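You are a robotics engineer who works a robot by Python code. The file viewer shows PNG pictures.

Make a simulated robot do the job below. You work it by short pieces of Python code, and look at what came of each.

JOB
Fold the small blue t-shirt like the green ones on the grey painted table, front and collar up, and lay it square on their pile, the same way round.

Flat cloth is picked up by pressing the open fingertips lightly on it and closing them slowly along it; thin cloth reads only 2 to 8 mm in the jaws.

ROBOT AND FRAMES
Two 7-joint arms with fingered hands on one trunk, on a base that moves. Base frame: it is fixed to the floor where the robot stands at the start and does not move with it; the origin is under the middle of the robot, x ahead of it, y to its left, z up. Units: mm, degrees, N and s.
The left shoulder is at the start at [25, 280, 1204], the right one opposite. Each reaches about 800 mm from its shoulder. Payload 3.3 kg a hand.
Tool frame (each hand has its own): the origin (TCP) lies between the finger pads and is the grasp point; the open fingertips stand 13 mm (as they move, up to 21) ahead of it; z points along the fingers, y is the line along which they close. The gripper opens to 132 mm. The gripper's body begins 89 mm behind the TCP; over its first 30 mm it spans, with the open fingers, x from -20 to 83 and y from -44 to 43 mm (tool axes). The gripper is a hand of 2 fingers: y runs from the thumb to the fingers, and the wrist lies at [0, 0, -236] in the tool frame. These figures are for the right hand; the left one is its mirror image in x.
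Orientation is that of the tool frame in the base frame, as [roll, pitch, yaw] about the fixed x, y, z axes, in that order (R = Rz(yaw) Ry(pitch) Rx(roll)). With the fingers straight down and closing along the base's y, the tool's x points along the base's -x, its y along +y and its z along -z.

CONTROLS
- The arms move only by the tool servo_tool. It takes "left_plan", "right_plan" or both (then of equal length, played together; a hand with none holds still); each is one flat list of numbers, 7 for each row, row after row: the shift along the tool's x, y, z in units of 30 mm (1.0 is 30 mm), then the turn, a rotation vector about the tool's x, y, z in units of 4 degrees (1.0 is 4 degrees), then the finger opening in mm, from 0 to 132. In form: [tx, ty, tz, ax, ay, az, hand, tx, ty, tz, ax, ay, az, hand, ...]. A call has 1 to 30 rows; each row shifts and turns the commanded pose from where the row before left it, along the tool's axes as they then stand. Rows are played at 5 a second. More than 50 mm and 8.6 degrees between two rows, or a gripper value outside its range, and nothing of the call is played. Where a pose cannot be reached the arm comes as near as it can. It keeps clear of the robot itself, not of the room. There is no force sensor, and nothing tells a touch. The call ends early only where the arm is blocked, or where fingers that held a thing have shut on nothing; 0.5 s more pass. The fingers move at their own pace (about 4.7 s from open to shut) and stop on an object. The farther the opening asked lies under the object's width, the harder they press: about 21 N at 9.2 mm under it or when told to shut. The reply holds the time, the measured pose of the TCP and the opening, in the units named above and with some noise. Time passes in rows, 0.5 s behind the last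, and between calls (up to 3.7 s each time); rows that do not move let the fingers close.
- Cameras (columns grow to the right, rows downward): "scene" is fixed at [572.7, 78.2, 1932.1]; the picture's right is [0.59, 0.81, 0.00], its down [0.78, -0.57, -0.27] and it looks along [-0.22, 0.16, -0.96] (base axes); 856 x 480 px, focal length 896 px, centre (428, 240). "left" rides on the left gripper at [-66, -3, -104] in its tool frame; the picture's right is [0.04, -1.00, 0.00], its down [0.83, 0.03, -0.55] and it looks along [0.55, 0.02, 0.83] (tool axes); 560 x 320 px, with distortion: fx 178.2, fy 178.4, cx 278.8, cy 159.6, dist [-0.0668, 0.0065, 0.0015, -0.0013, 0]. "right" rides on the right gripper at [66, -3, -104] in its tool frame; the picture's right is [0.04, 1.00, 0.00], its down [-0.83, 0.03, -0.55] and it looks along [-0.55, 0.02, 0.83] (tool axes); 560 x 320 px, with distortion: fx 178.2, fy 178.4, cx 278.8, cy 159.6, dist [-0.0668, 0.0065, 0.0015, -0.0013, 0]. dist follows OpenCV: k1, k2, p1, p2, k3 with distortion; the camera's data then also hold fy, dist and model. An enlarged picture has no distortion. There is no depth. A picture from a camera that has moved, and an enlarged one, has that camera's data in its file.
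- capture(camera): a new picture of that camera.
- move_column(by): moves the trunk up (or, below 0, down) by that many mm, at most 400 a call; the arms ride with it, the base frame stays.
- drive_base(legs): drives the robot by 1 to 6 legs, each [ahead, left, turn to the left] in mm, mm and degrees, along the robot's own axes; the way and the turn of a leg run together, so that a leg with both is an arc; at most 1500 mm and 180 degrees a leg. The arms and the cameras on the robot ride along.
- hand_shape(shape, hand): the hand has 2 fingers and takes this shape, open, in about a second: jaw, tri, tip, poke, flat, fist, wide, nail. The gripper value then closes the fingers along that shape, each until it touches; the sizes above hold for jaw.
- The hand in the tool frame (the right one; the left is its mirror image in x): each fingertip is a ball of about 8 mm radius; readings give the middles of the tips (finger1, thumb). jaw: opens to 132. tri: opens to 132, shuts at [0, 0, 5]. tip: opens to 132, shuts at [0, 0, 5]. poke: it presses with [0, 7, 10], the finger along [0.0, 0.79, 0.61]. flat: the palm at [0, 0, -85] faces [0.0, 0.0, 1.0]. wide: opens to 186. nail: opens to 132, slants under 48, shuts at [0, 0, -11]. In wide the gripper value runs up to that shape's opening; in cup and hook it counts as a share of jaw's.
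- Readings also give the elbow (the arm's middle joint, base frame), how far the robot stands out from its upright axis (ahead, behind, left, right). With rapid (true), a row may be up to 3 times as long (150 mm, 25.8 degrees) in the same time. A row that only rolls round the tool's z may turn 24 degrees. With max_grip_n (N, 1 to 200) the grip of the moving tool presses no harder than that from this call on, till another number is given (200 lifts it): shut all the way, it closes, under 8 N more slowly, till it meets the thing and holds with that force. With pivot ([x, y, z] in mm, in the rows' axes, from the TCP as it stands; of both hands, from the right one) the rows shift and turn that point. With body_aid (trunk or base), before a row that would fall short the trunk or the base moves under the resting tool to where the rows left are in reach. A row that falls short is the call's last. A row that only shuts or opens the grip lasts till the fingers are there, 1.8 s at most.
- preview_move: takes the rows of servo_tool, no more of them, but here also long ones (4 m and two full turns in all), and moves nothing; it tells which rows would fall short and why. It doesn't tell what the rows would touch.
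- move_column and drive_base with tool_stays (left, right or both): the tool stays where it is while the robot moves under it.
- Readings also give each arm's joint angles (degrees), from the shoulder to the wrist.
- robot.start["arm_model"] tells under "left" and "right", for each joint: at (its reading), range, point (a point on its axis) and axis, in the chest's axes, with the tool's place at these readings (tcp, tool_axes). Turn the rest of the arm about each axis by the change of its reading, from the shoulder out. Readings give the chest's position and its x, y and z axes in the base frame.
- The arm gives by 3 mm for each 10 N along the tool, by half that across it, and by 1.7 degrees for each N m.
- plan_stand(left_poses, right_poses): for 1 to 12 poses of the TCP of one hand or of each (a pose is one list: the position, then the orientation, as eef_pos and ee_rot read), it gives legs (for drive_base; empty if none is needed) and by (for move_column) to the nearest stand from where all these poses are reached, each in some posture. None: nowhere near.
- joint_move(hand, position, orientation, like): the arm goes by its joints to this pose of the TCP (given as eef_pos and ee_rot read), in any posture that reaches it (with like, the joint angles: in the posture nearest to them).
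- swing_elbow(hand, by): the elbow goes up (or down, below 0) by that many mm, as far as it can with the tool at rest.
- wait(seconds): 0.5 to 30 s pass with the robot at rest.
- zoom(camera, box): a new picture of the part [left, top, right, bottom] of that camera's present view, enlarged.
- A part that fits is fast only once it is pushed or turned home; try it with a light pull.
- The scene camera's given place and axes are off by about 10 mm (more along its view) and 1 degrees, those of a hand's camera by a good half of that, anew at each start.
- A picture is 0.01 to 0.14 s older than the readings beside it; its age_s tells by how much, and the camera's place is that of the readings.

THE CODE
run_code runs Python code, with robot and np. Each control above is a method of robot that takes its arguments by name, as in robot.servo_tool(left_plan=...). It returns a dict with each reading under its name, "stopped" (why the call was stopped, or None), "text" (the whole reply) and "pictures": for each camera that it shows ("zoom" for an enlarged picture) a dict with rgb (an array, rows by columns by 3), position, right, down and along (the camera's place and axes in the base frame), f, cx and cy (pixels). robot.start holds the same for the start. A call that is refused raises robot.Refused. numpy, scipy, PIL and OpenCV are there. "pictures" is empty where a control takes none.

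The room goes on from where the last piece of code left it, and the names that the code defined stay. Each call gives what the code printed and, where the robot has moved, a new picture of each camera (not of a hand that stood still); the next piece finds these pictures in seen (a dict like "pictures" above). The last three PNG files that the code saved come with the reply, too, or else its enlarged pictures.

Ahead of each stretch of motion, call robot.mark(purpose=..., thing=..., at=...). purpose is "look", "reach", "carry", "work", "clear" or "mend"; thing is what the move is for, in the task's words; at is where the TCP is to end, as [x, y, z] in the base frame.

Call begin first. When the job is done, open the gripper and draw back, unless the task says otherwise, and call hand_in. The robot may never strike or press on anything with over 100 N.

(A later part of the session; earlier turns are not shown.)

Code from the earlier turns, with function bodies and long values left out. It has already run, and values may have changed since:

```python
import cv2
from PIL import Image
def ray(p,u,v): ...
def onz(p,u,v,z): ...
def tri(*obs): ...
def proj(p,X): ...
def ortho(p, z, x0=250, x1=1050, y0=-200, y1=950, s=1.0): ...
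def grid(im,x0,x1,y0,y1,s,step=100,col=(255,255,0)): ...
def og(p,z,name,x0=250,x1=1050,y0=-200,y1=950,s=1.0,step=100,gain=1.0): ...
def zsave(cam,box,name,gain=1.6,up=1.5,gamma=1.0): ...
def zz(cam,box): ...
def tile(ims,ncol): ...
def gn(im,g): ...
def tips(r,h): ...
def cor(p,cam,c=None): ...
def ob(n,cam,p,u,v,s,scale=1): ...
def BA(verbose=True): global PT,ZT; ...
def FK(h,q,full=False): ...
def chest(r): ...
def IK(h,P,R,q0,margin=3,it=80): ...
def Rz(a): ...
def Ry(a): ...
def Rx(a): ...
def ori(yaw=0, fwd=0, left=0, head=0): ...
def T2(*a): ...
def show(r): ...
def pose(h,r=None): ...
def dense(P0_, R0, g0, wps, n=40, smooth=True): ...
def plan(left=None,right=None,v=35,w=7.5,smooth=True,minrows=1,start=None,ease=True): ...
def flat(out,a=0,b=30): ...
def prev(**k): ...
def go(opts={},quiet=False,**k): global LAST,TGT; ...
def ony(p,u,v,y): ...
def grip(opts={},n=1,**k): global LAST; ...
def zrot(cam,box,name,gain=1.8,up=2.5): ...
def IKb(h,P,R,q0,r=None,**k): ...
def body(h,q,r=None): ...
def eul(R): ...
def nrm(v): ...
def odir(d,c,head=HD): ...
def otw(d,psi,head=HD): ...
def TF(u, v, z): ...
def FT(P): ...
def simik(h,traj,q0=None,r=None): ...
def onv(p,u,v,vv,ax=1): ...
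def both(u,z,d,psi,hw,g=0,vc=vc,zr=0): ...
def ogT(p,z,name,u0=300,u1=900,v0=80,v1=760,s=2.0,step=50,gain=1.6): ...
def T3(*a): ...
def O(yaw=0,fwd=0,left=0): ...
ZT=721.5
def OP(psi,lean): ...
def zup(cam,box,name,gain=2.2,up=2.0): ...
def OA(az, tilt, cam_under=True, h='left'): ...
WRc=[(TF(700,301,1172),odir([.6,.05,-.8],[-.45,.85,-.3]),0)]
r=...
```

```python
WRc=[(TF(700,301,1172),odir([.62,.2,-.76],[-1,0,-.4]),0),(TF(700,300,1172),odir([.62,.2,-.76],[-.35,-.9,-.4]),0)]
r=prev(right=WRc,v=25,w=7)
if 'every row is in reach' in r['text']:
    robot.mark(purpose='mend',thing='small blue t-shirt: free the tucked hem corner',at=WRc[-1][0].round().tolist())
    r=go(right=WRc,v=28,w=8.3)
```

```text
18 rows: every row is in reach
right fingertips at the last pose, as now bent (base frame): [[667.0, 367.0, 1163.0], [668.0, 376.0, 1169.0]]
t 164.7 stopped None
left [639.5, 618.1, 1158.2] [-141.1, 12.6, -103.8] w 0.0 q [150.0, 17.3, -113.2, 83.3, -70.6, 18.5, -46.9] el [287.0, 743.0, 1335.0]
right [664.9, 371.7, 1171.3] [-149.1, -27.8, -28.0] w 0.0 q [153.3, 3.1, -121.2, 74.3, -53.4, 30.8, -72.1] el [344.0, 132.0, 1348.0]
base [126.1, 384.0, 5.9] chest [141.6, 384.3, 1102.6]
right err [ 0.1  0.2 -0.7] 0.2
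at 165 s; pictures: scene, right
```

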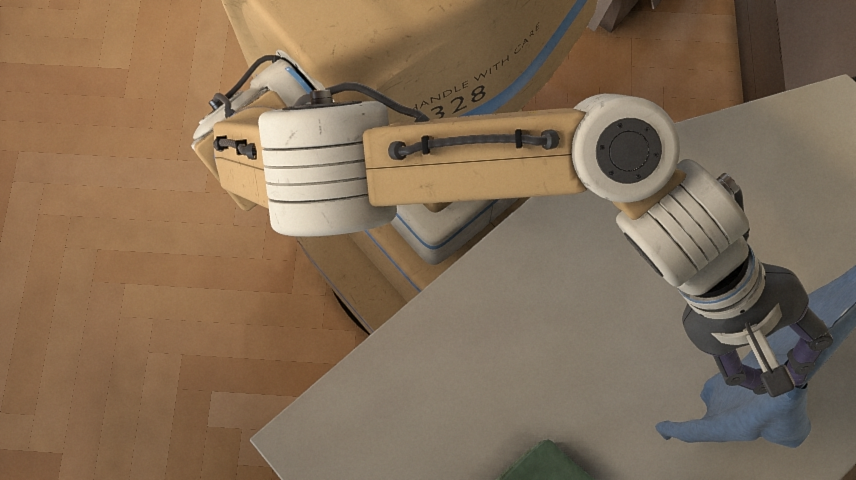

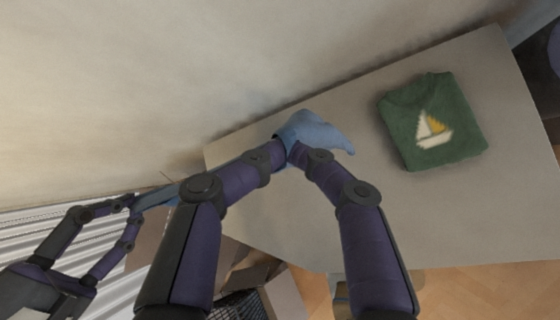

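```python
zs=zrot('scene',[640,270,856,480],'c.png',2.0,1.7)
pr=robot.capture(camera='right')['pictures']['right']
pl=robot.capture(camera='left')['pictures']['left']
Image.fromarray(cv2.resize(gn(pl['rgb'],2.2),None,fx=2.4,fy=2.4)).save('a.png')
Image.fromarray(cv2.resize(gn(pr['rgb'],1.8),None,fx=2.4,fy=2.4)).save('b.png')
```

```text
at 170 s; pictures: c.png, a.png, b.png
```

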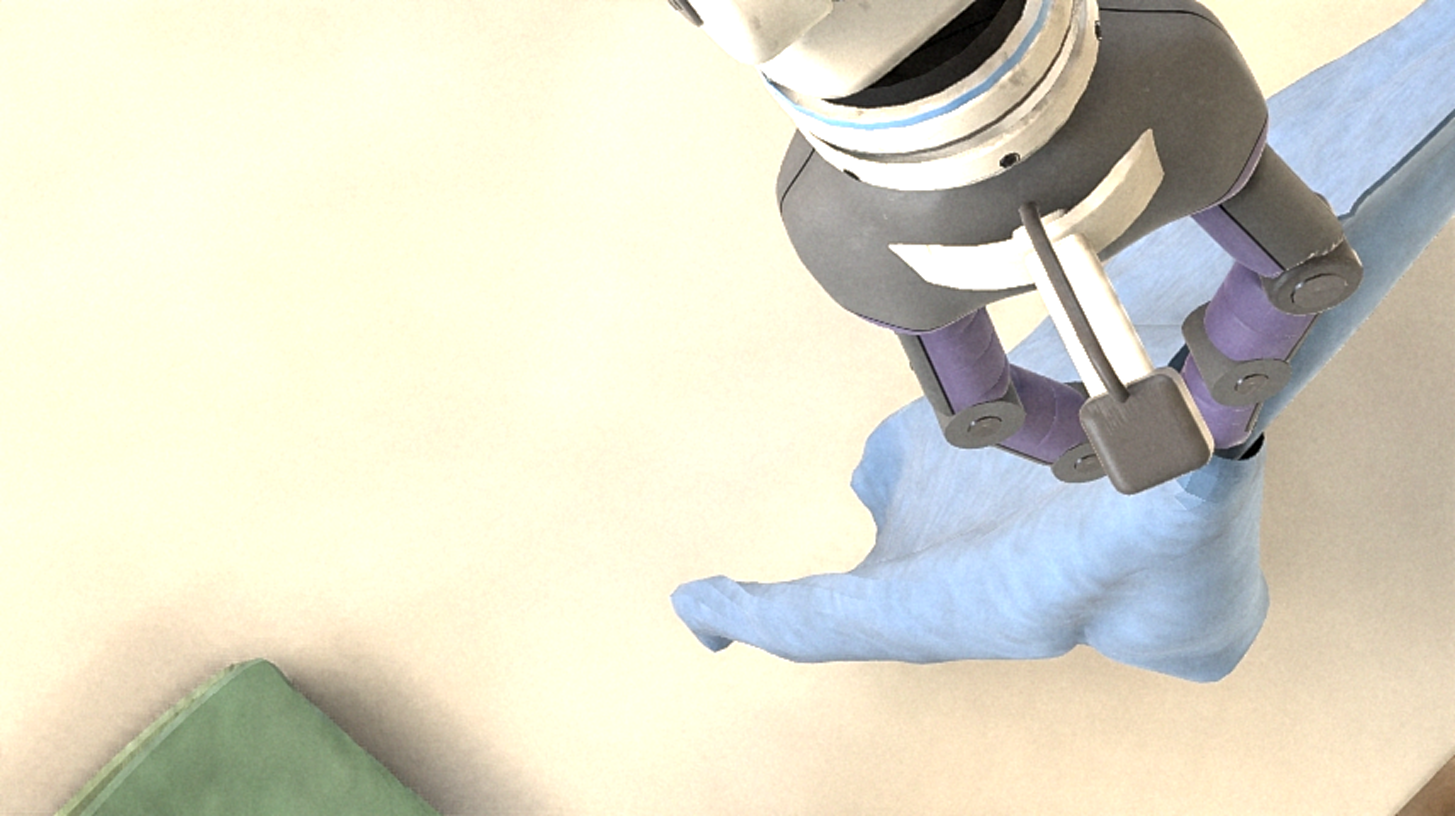

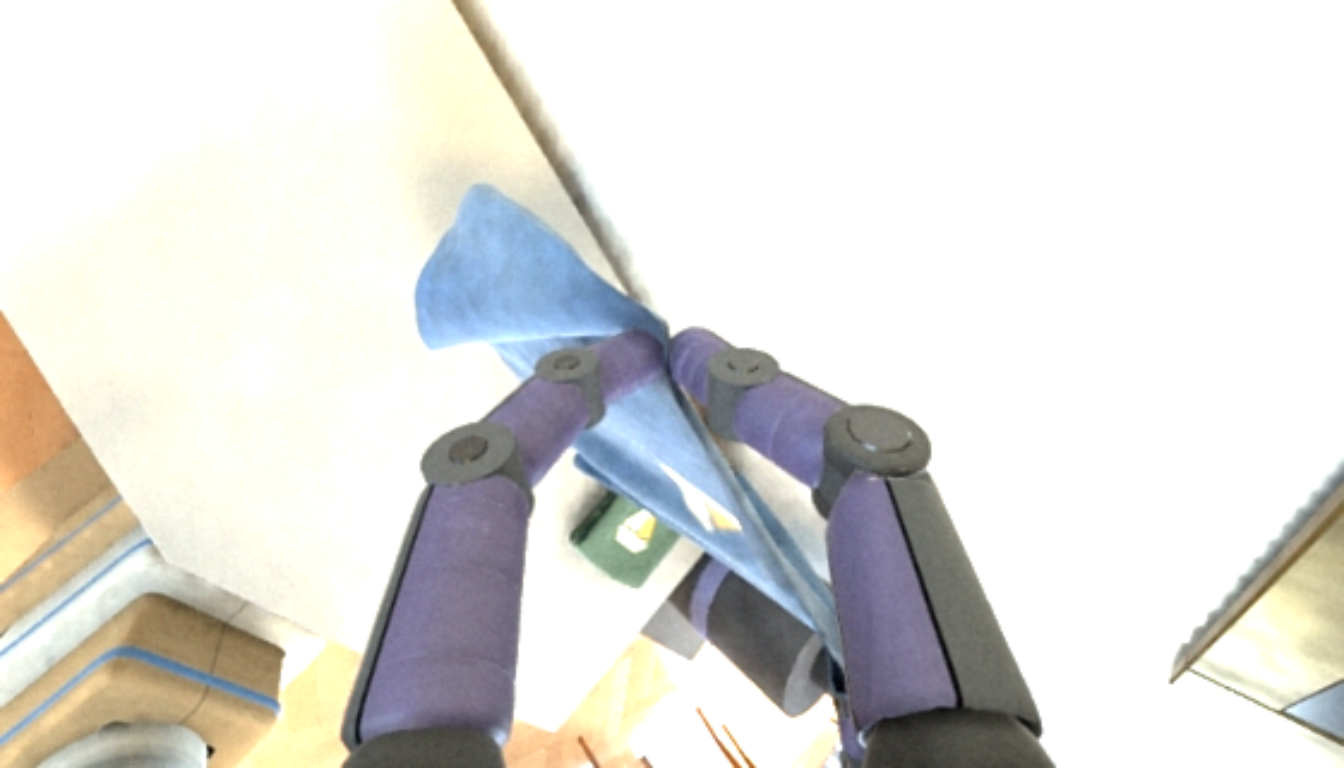

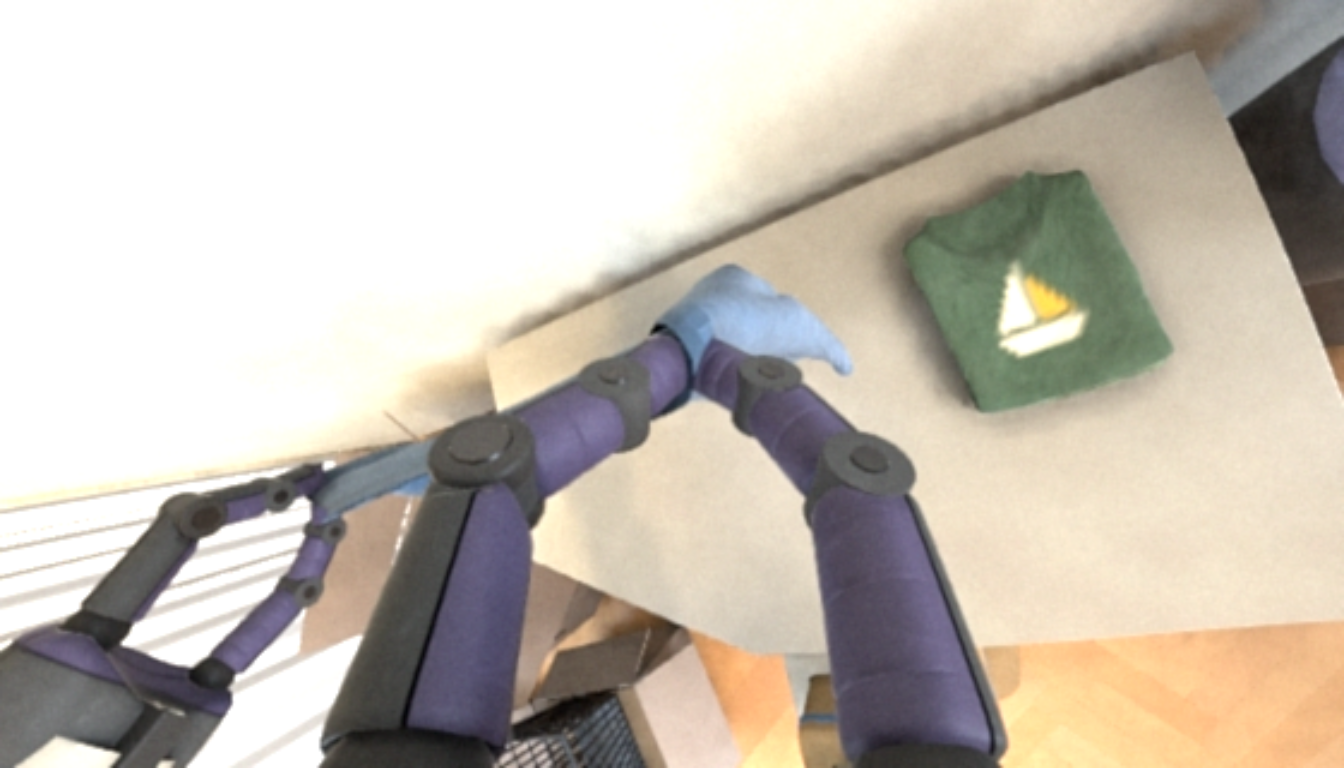

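```python
zpile=zz('right',[365,60,500,180]);ogT(cor(zpile,'right'),753,'b.png',u0=580,u1=860,v0=-50,v1=230,s=3,step=20,gain=1.6)
cR_=[-.35,-.9,-.4]
WRa=[(TF(805,300,1152),odir([.7,.25,-.66],cR_),0)]
WLa=[(TF(805,547,1138),odir([.72,-.1,-.68],[-.75,.45,-.6]),0)]
WRc=[(TF(757,300,1128),odir([.66,.25,-.7],cR_),0),(TF(655,300,1028),odir([.55,.28,-.78],cR_),0),(TF(535,300,912),odir([.42,.3,-.85],cR_),0)]
WLc=[(TF(762,547,1115),odir([.68,-.05,-.73],[-.75,.45,-.6]),0),(TF(663,547,1018),odir([.58,.05,-.8],[-.75,.5,-.5]),0),(TF(546,547,905),odir([.42,.1,-.9],[-.75,.55,-.3]),0)]
r=prev(right=WRa+WRc,left=WLa+WLc,v=25,w=7)
if 'every row is in reach' in r['text']:
    robot.mark(purpose='work',thing='small blue t-shirt: lay it face down on the table',at=TF(408,545,742).round().tolist())
    r=go(right=WRa,left=WLa,v=18,w=6,quiet=True)
    r=go(right=WRc,left=WLc,v=25,w=6)
    zs=zz('scene',[480,130,856,480]);ogT(cor(zs,'scene'),ZT+5,'a.png',u0=400,u1=860,v0=150,v1=700,s=2.4,gain=2)
```

```text
20 rows: every row is in reach
left fingertips at the last pose, as now bent (base frame): [[479.0, 605.0, 896.0], [492.0, 597.0, 902.0]]
right fingertips at the last pose, as now bent (base frame): [[501.0, 349.0, 902.0], [503.0, 358.0, 910.0]]
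t 181.2 stopped None
left [485.7, 601.8, 904.9] [-161.6, 18.5, -114.2] w 0.0 q [133.6, 13.5, -113.7, 132.3, -70.8, 0.2, -9.3] el [350.0, 731.0, 1281.0]
right [501.3, 355.8, 910.8] [-152.1, -15.3, -21.7] w 0.0 q [135.9, 13.1, -117.6, 132.9, -45.7, -11.3, -39.0] el [412.0, 89.0, 1289.0]
base [126.1, 384.0, 5.9] chest [141.3, 383.9, 1103.4]
left err [-0.1  0.7 -0.1] 0.3
right err [ 0.6  1.5 -1.2] 0.3
at 182 s; pictures: scene, right, left, b.png, a.png
```

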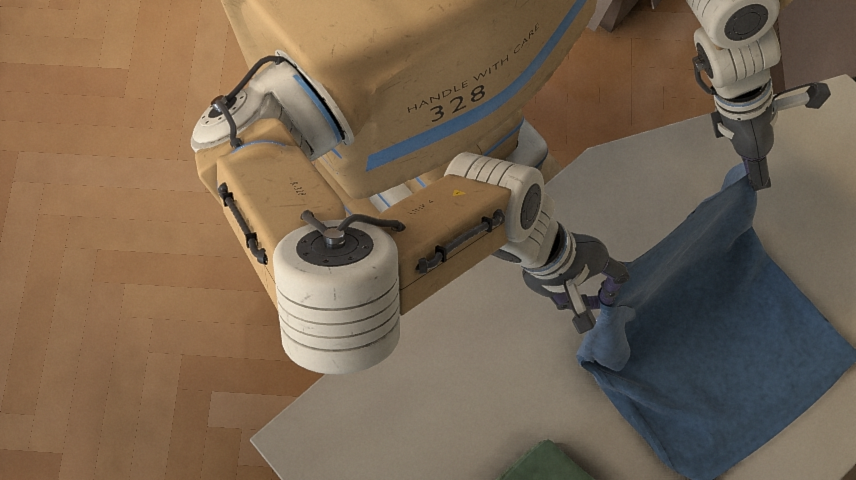

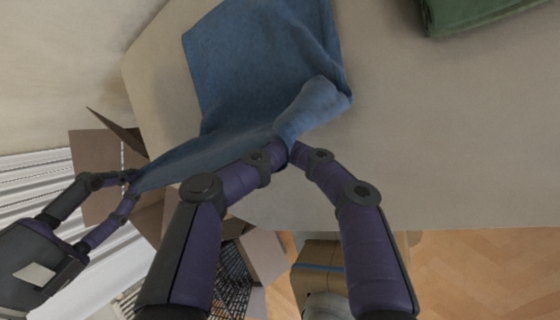

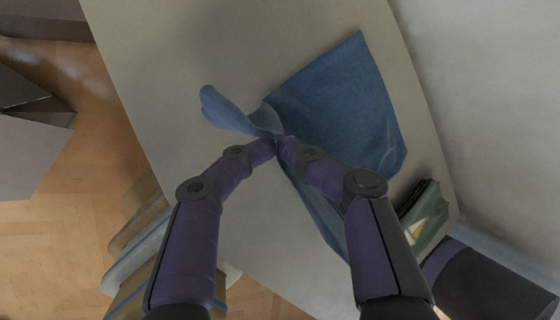

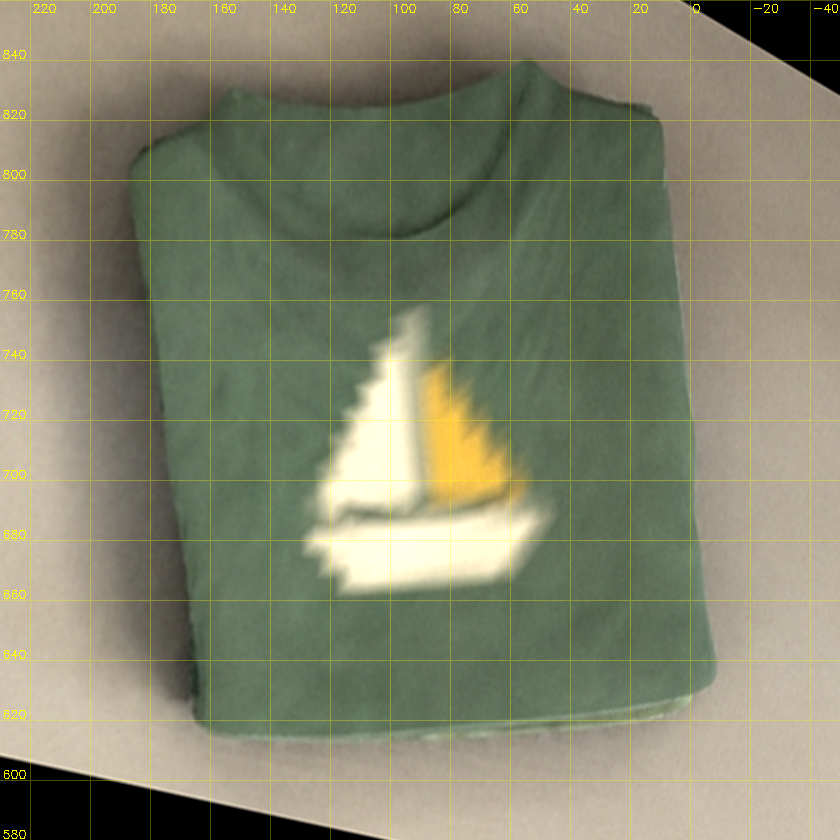

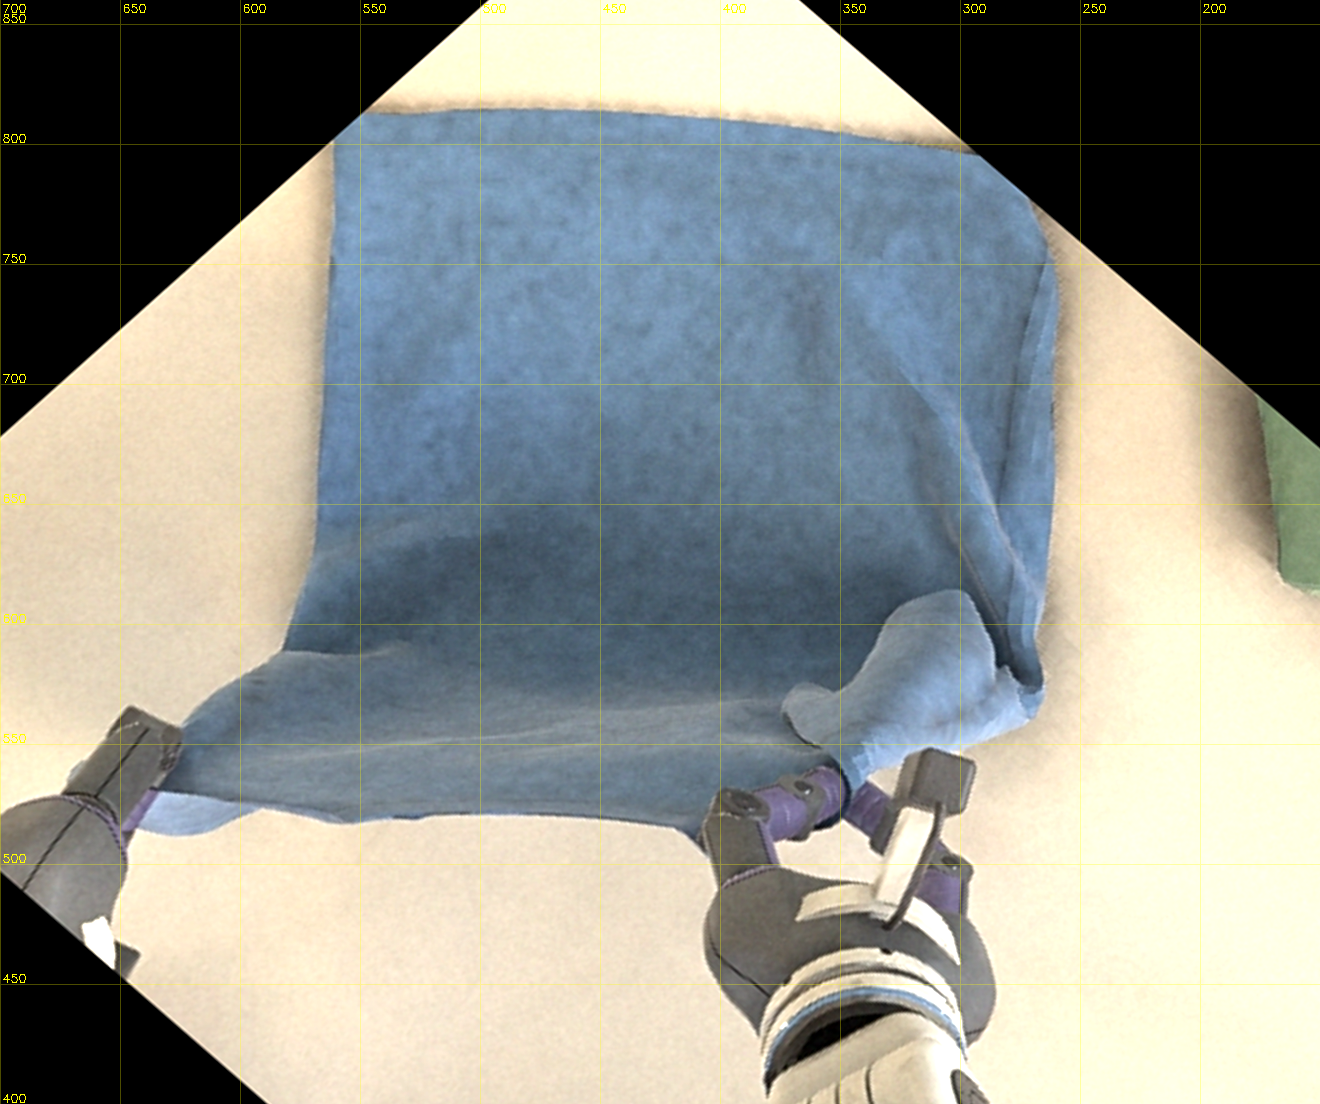

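```python
WRc=[(TF(520,303,900),odir([.4,.35,-.85],[-.85,-.45,-.4]),0),(TF(490,306,870),odir([.35,.42,-.84],[-1,.1,-.4]),0)]
WLc=[(TF(532,546,893),odir([.4,.1,-.91],[-.75,.55,-.3]),0),(TF(502,545,863),odir([.33,.08,-.94],[-.75,.58,-.25]),0)]
r=prev(right=WRc,left=WLc,v=25,w=7)
if 'every row is in reach' in r['text']:
    r=go(right=WRc,left=WLc,v=20,w=8)
    zs=zz('scene',[480,130,856,480]);ogT(cor(zs,'scene'),ZT+5,'a.png',u0=400,u1=860,v0=150,v1=700,s=2.4,gain=2)
    zb=zrot('left',[170,10,430,280],'b.png',2.2,2.4)
```

```text
11 rows: every row is in reach
left fingertips at the last pose, as now bent (base frame): [[435.0, 601.0, 855.0], [448.0, 593.0, 859.0]]
right fingertips at the last pose, as now bent (base frame): [[449.0, 358.0, 861.0], [459.0, 357.0, 868.0]]
t 184.9 stopped None
left [442.4, 594.0, 862.5] [-166.8, 14.8, -117.8] w 0.0 q [128.4, 12.3, -113.8, 137.8, -68.9, -1.8, -4.8] el [367.0, 726.0, 1259.0]
right [455.1, 355.2, 870.3] [-157.6, 24.8, -79.2] w 0.0 q [126.9, 16.8, -118.4, 141.1, -42.1, -23.1, 26.9] el [438.0, 72.0, 1249.0]
base [126.1, 384.0, 5.9] chest [141.4, 383.7, 1102.2]
left err [ 0.1 -0.5 -0.5] 0.2
right err [-0.2 -0.3  0.3] 0.2
at 186 s; pictures: scene, right, left, a.png, b.png
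```

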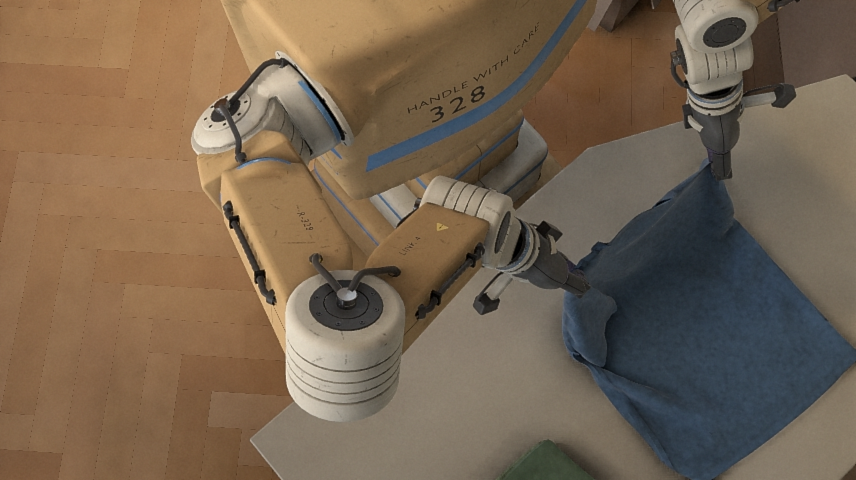

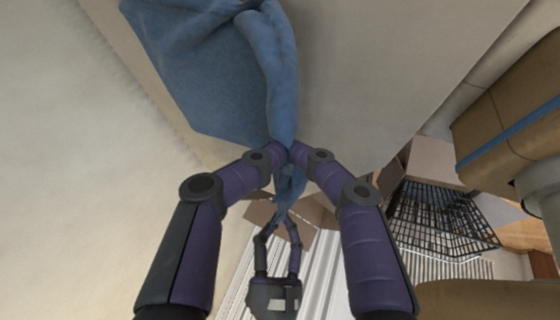

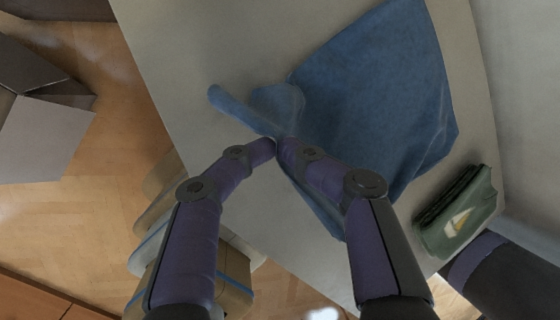

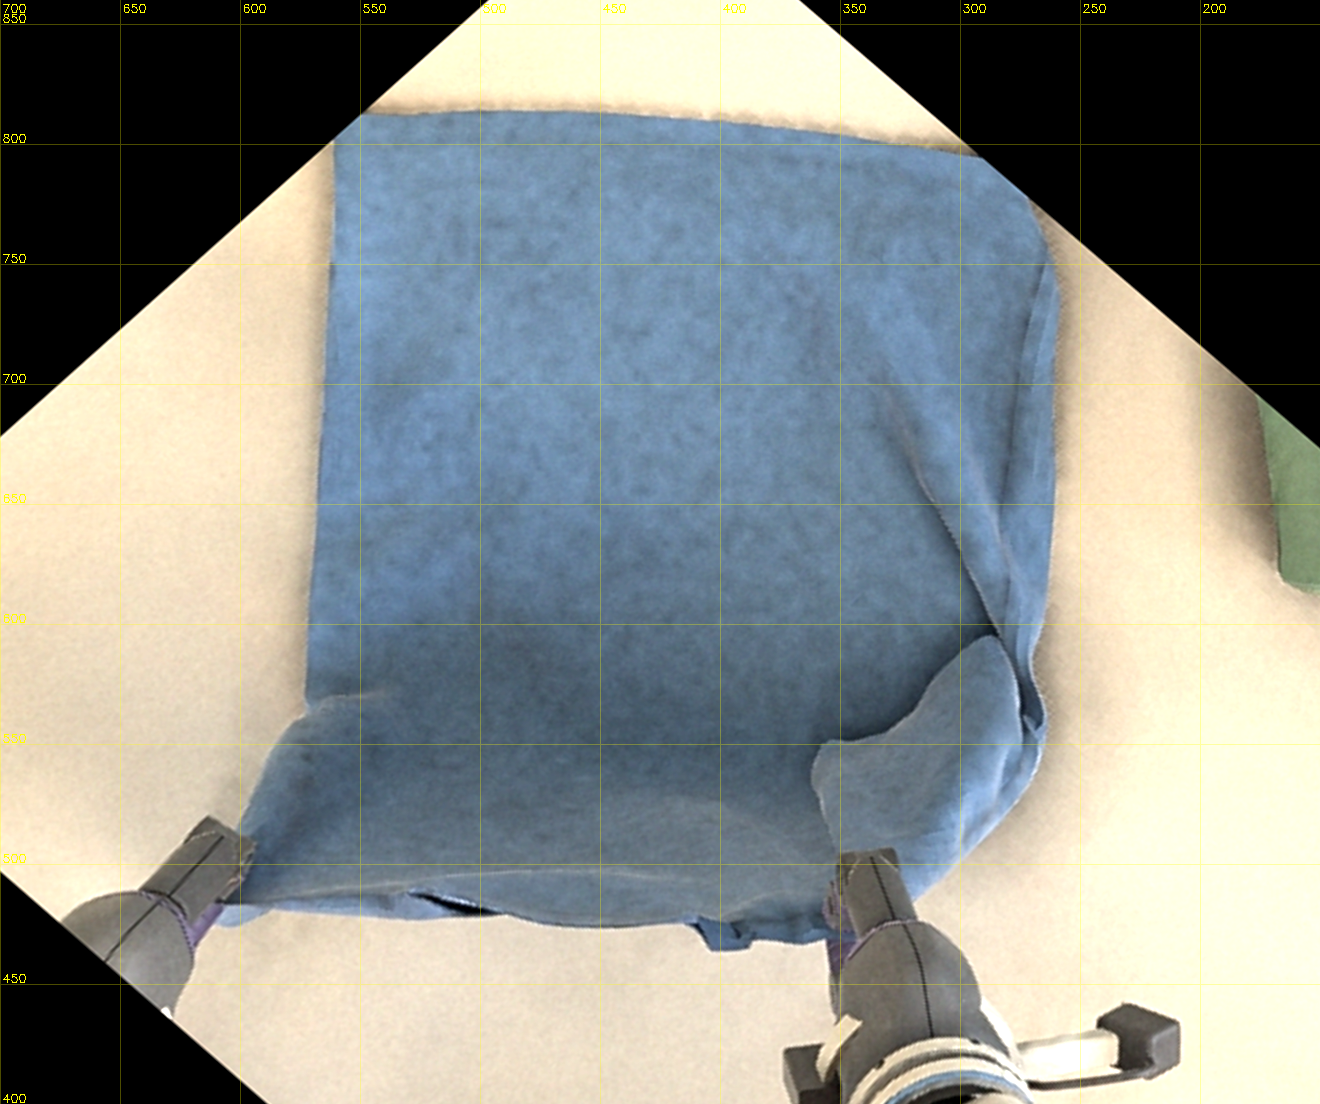

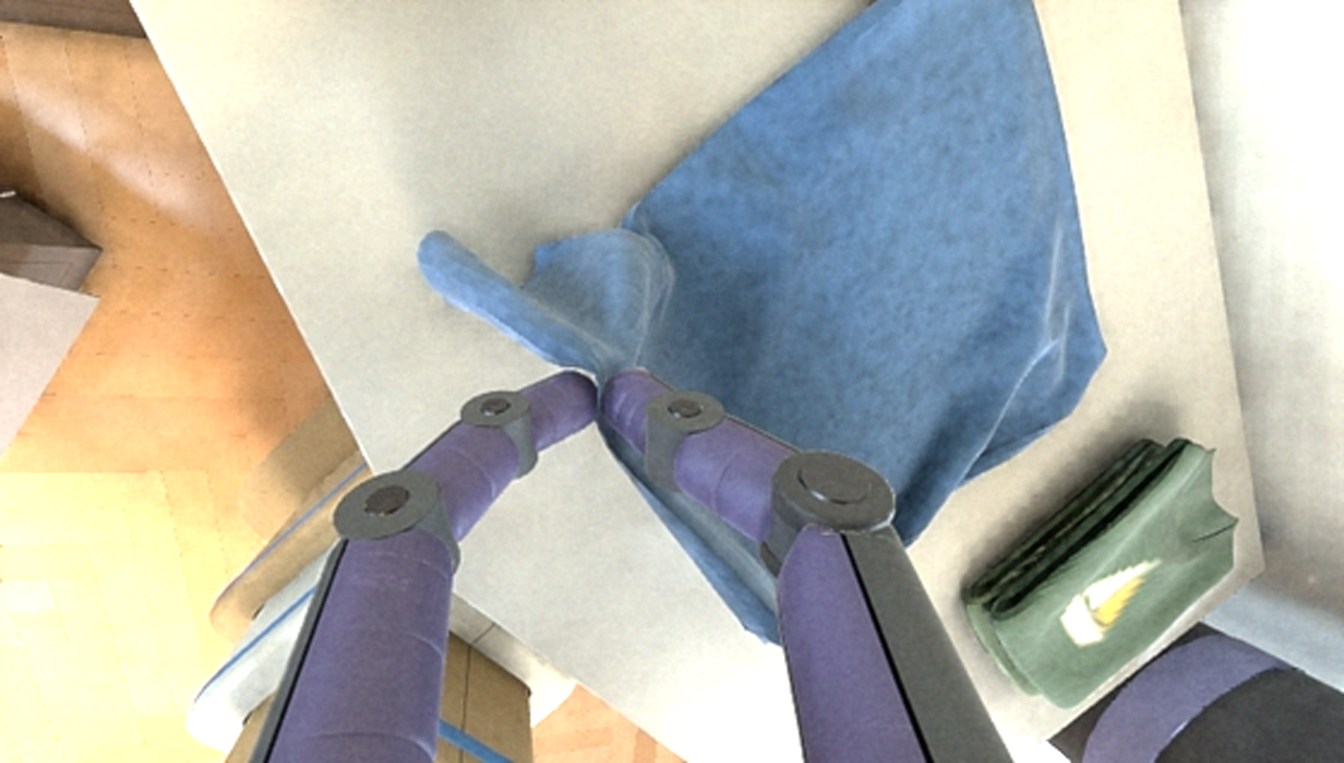

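```python
WRc=[(TF(440,304,812),odir([.2,.55,-.81],[-1,.05,-.25]),0),(TF(398,303,746),odir([.1,.62,-.78],[-1,0,-.15]),0)]
WLc=[(TF(452,546,808),odir([.2,-.1,-.97],[-.85,.45,-.2]),0),(TF(410,547,746),odir([.1,-.3,-.95],[-.95,.25,-.15]),0)]
r=prev(right=WRc,left=WLc,v=25,w=7)
if 'every row is in reach' in r['text']:
    r=go(right=WRc,left=WLc,v=20,w=7)
    zs=zz('scene',[450,90,856,480]);ogT(cor(zs,'scene'),ZT+5,'a.png',u0=320,u1=860,v0=150,v1=720,s=2.2,gain=2)
```

```text
8 rows: left hand would fall short: row 6 (row 6: joint 3, 4 at its end (1 is at the shoulder); short by 22.0 mm and 5.0 degrees; another posture of the arm reaches the last pose; with body_aid the robot looks for a place from which the rows are in reach)
left fingertips at the last pose, as now bent (base frame): [[341.0, 587.0, 738.0], [356.0, 585.0, 742.0]]
right fingertips at the last pose, as now bent (base frame): [[356.0, 346.0, 739.0], [367.0, 346.0, 743.0]]
at 186 s; pictures: scene
```

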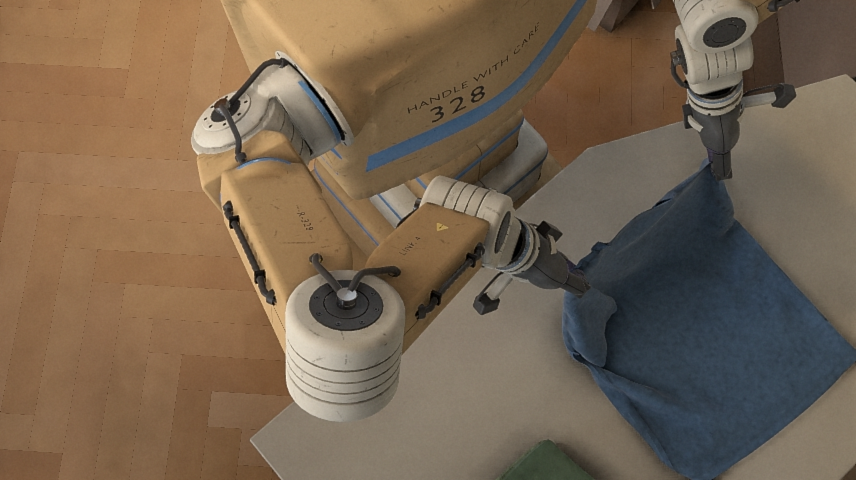

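```python
WLc=[(TF(452,546,808),odir([.05,-.05,-1],[-.85,.45,-.1]),0),(TF(410,547,746),odir([-.08,-.25,-.96],[-.95,.25,0]),0)]
r=prev(right=WRc,left=WLc,v=25,w=7)
if 'every row is in reach' in r['text']:
    r=go(right=WRc,left=WLc,v=20,w=7)
    zs=zz('scene',[450,90,856,480]);ogT(cor(zs,'scene'),ZT+5,'a.png',u0=320,u1=860,v0=150,v1=720,s=2.2,gain=2)
```

```text
8 rows: every row is in reach
left fingertips at the last pose, as now bent (base frame): [[340.0, 588.0, 740.0], [356.0, 585.0, 741.0]]
right fingertips at the last pose, as now bent (base frame): [[356.0, 346.0, 739.0], [367.0, 346.0, 743.0]]
t 188.2 stopped None
left [350.9, 587.9, 745.9] [179.4, -15.3, -98.6] w 0.0 q [103.2, 37.4, -122.7, 135.4, -50.2, -8.9, -14.7] el [355.0, 847.0, 1130.0]
right [365.2, 342.7, 745.2] [-169.8, 37.5, -77.3] w 0.0 q [86.7, 36.5, -125.6, 138.1, -18.6, -34.4, -23.8] el [446.0, -21.0, 1058.0]
base [126.1, 384.0, 5.9] chest [141.3, 383.7, 1103.0]
left err [ 0.3  1.  -0.1] 0.3
right err [ 1.1 -0.2 -0.8] 0.4
at 189 s; pictures: scene, right, left, a.png
```

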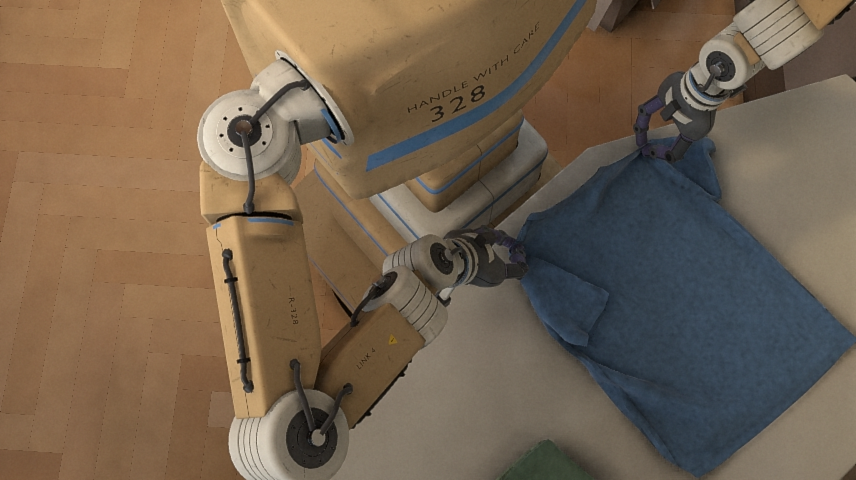

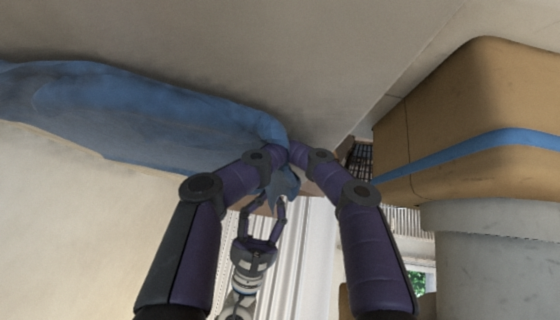

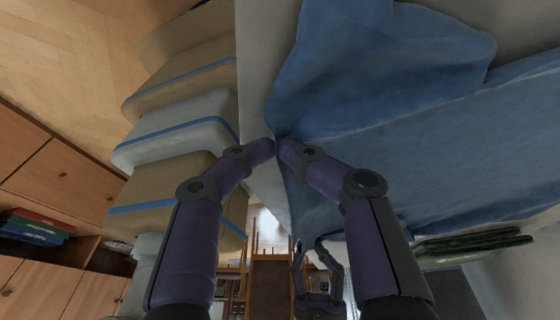

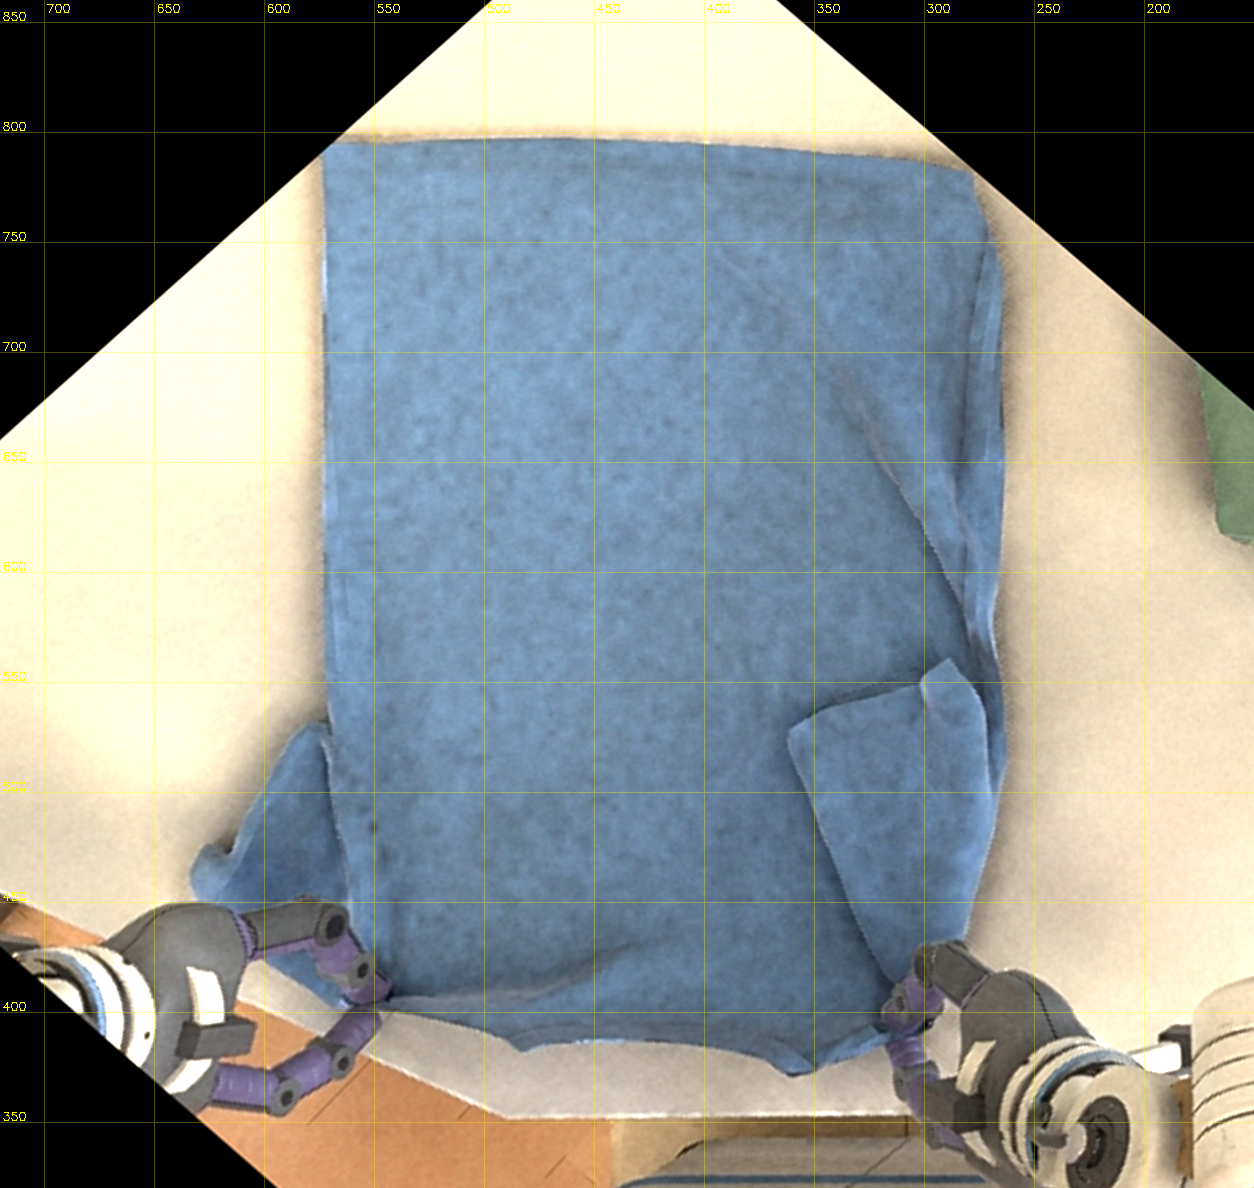

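```python
robot.mark(purpose='clear',thing='small blue t-shirt, shoulders',at=TF(430,560,850).round().tolist())
r=grip(left=26,right=26)
WR=[(TF(398,285,775),None,34),(TF(470,170,870),odir([.3,.35,-.88],[-.8,-.5,-.2]),44)]
WL=[(TF(412,553,780),None,34),(TF(470,560,870),odir([0,-.2,-.98],[-.85,.5,0]),40)]
r=prev(right=WR,left=WL,v=25,w=7)
if 'every row is in reach' in r['text']:
    r=go(right=WR,left=WL,v=25,w=7)
    zs=zz('scene',[450,90,856,480]);ogT(cor(zs,'scene'),ZT+5,'a.png',u0=320,u1=860,v0=150,v1=720,s=2.2,gain=2)
```

```text
t 189.8 stopped None
left [350.6, 587.6, 746.3] [179.4, -15.4, -98.6] w 27.5 q [103.2, 37.4, -122.7, 135.5, -50.2, -8.9, -14.6] el [355.0, 847.0, 1130.0]
right [365.2, 342.8, 745.4] [-169.8, 37.5, -77.3] w 26.7 q [86.8, 36.4, -125.6, 138.1, -18.7, -34.3, -23.6] el [446.0, -21.0, 1058.0]
base [126.1, 384.0, 5.9] chest [141.2, 383.9, 1103.0]
10 rows: right hand would fall short: row 3, 4, 5, 6, 8 (row 3: joint 3, 4 at its end (1 is at the shoulder); short by 8.0 mm and 3.0 degrees; the last pose is in reach with the trunk moved by 100.0 mm; with body_aid the robot looks for a place from which the rows are in reach)
left fingertips at the last pose, as now bent (base frame): [[391.0, 613.0, 863.0], [430.0, 596.0, 867.0]]
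right fingertips at the last pose, as now bent (base frame): [[436.0, 209.0, 856.0], [467.0, 232.0, 875.0]]
at 190 s; pictures: scene, right, left
```

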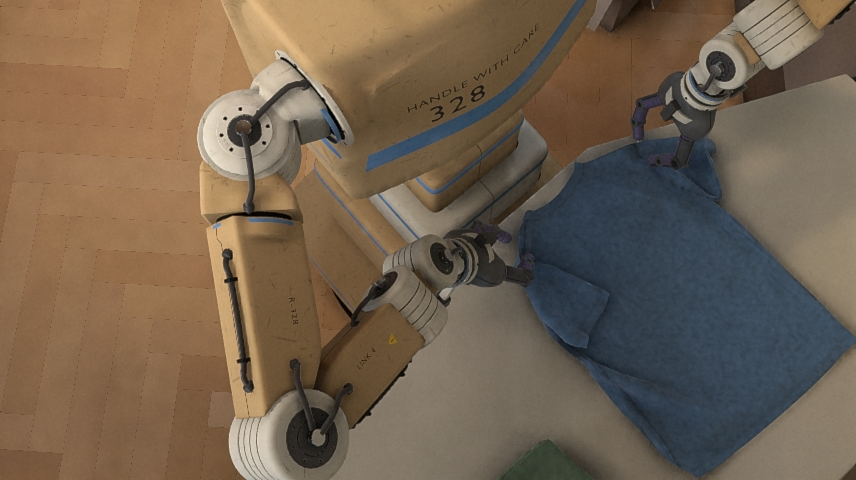

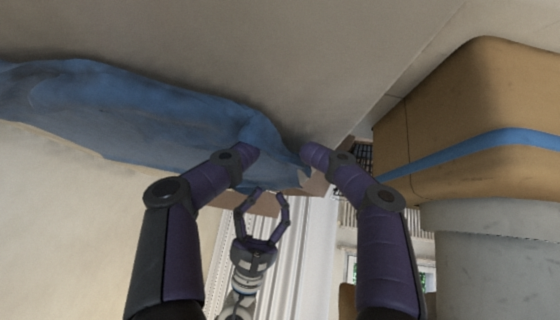

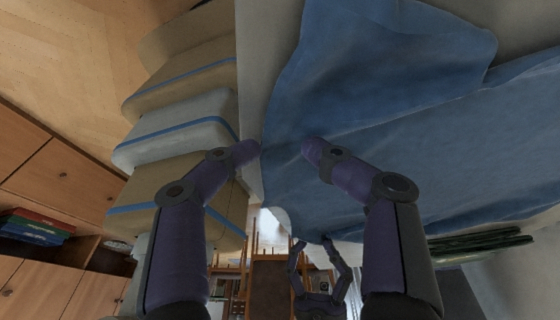

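```python
WR=[(TF(420,290,782),odir([.05,.6,-.8],[-1,0,-.05]),34),(TF(590,170,870),odir([.3,.2,-.93],[-.6,-.75,-.2]),44)]
WL=[(TF(420,553,782),None,34),(TF(490,560,870),odir([0,-.15,-.98],[-.85,.5,0]),40)]
r=prev(right=WR,left=WL,v=28,w=7)
if 'every row is in reach' in r['text']:
    r=go(right=WR,left=WL,v=28,w=7)
    zs=zz('scene',[450,90,856,480]);ogT(cor(zs,'scene'),ZT+5,'a.png',u0=320,u1=860,v0=150,v1=720,s=2.2,gain=2)
```

```text
13 rows: every row is in reach
left fingertips at the last pose, as now bent (base frame): [[410.0, 615.0, 863.0], [450.0, 598.0, 867.0]]
right fingertips at the last pose, as now bent (base frame): [[560.0, 216.0, 858.0], [581.0, 250.0, 873.0]]
t 195.5 stopped None
left [429.1, 607.6, 869.7] [-176.0, -7.4, -114.6] w 38.6 q [125.7, 34.3, -114.9, 127.0, -60.9, 17.5, -27.7] el [333.0, 830.0, 1229.0]
right [569.7, 231.1, 869.7] [-159.7, -5.9, -33.9] w 42.0 q [127.9, 34.7, -125.3, 120.5, -49.5, 1.3, -57.9] el [418.0, -16.0, 1233.0]
base [126.1, 384.0, 5.9] chest [141.6, 383.8, 1103.2]
left err [ 0.3 -0.6 -0.3] 0.5
right err [ 0.7  0.4 -0.3] 0.3
at 196 s; pictures: scene, right, left, a.png
```

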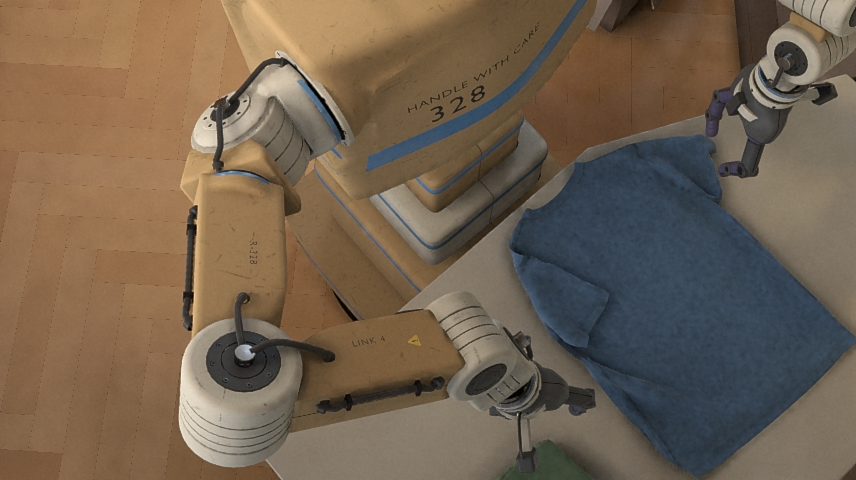

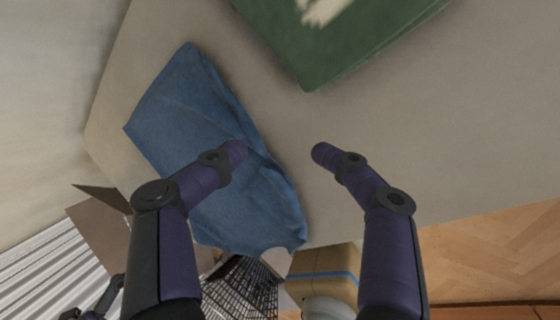

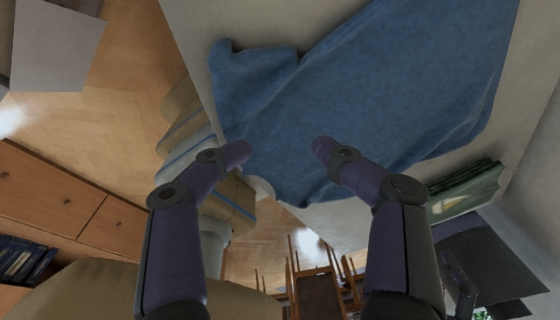

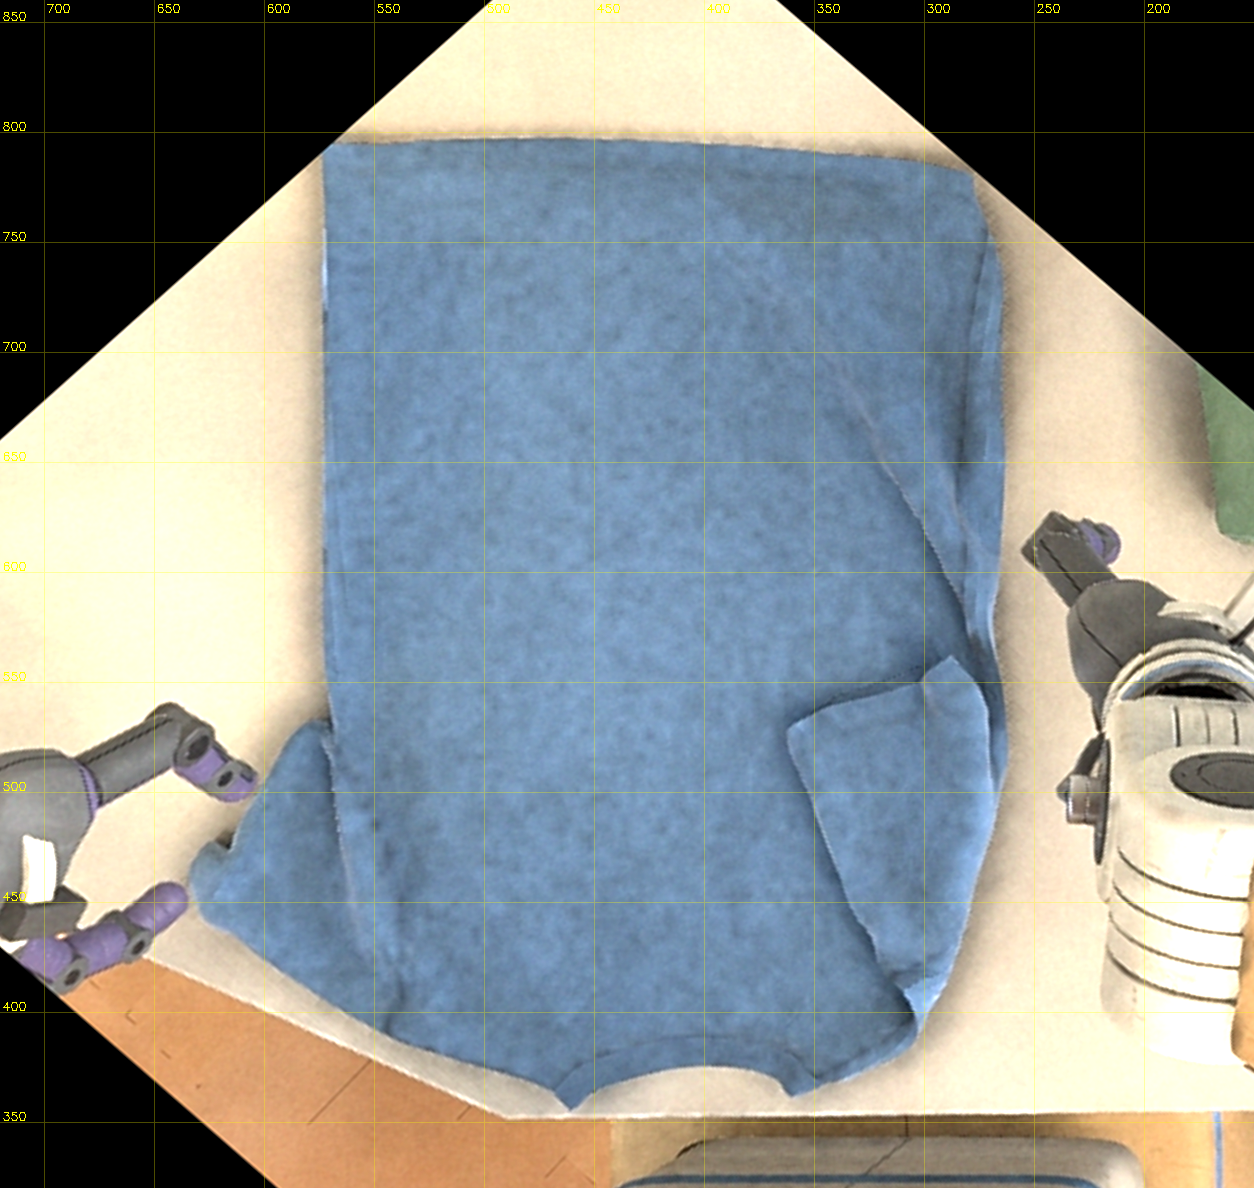

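```python
za=zrot('right',[150,30,270,130],'a.png',2.0,2.4)
zs=zrot('scene',[495,230,645,370],'b.png',2.2,1.7)
zb=zrot('left',[270,90,510,220],'c.png',2.6,2.6)
zs2=zz('scene',[620,400,760,480])
```

```text
at 196 s; pictures: a.png, b.png, c.png
```

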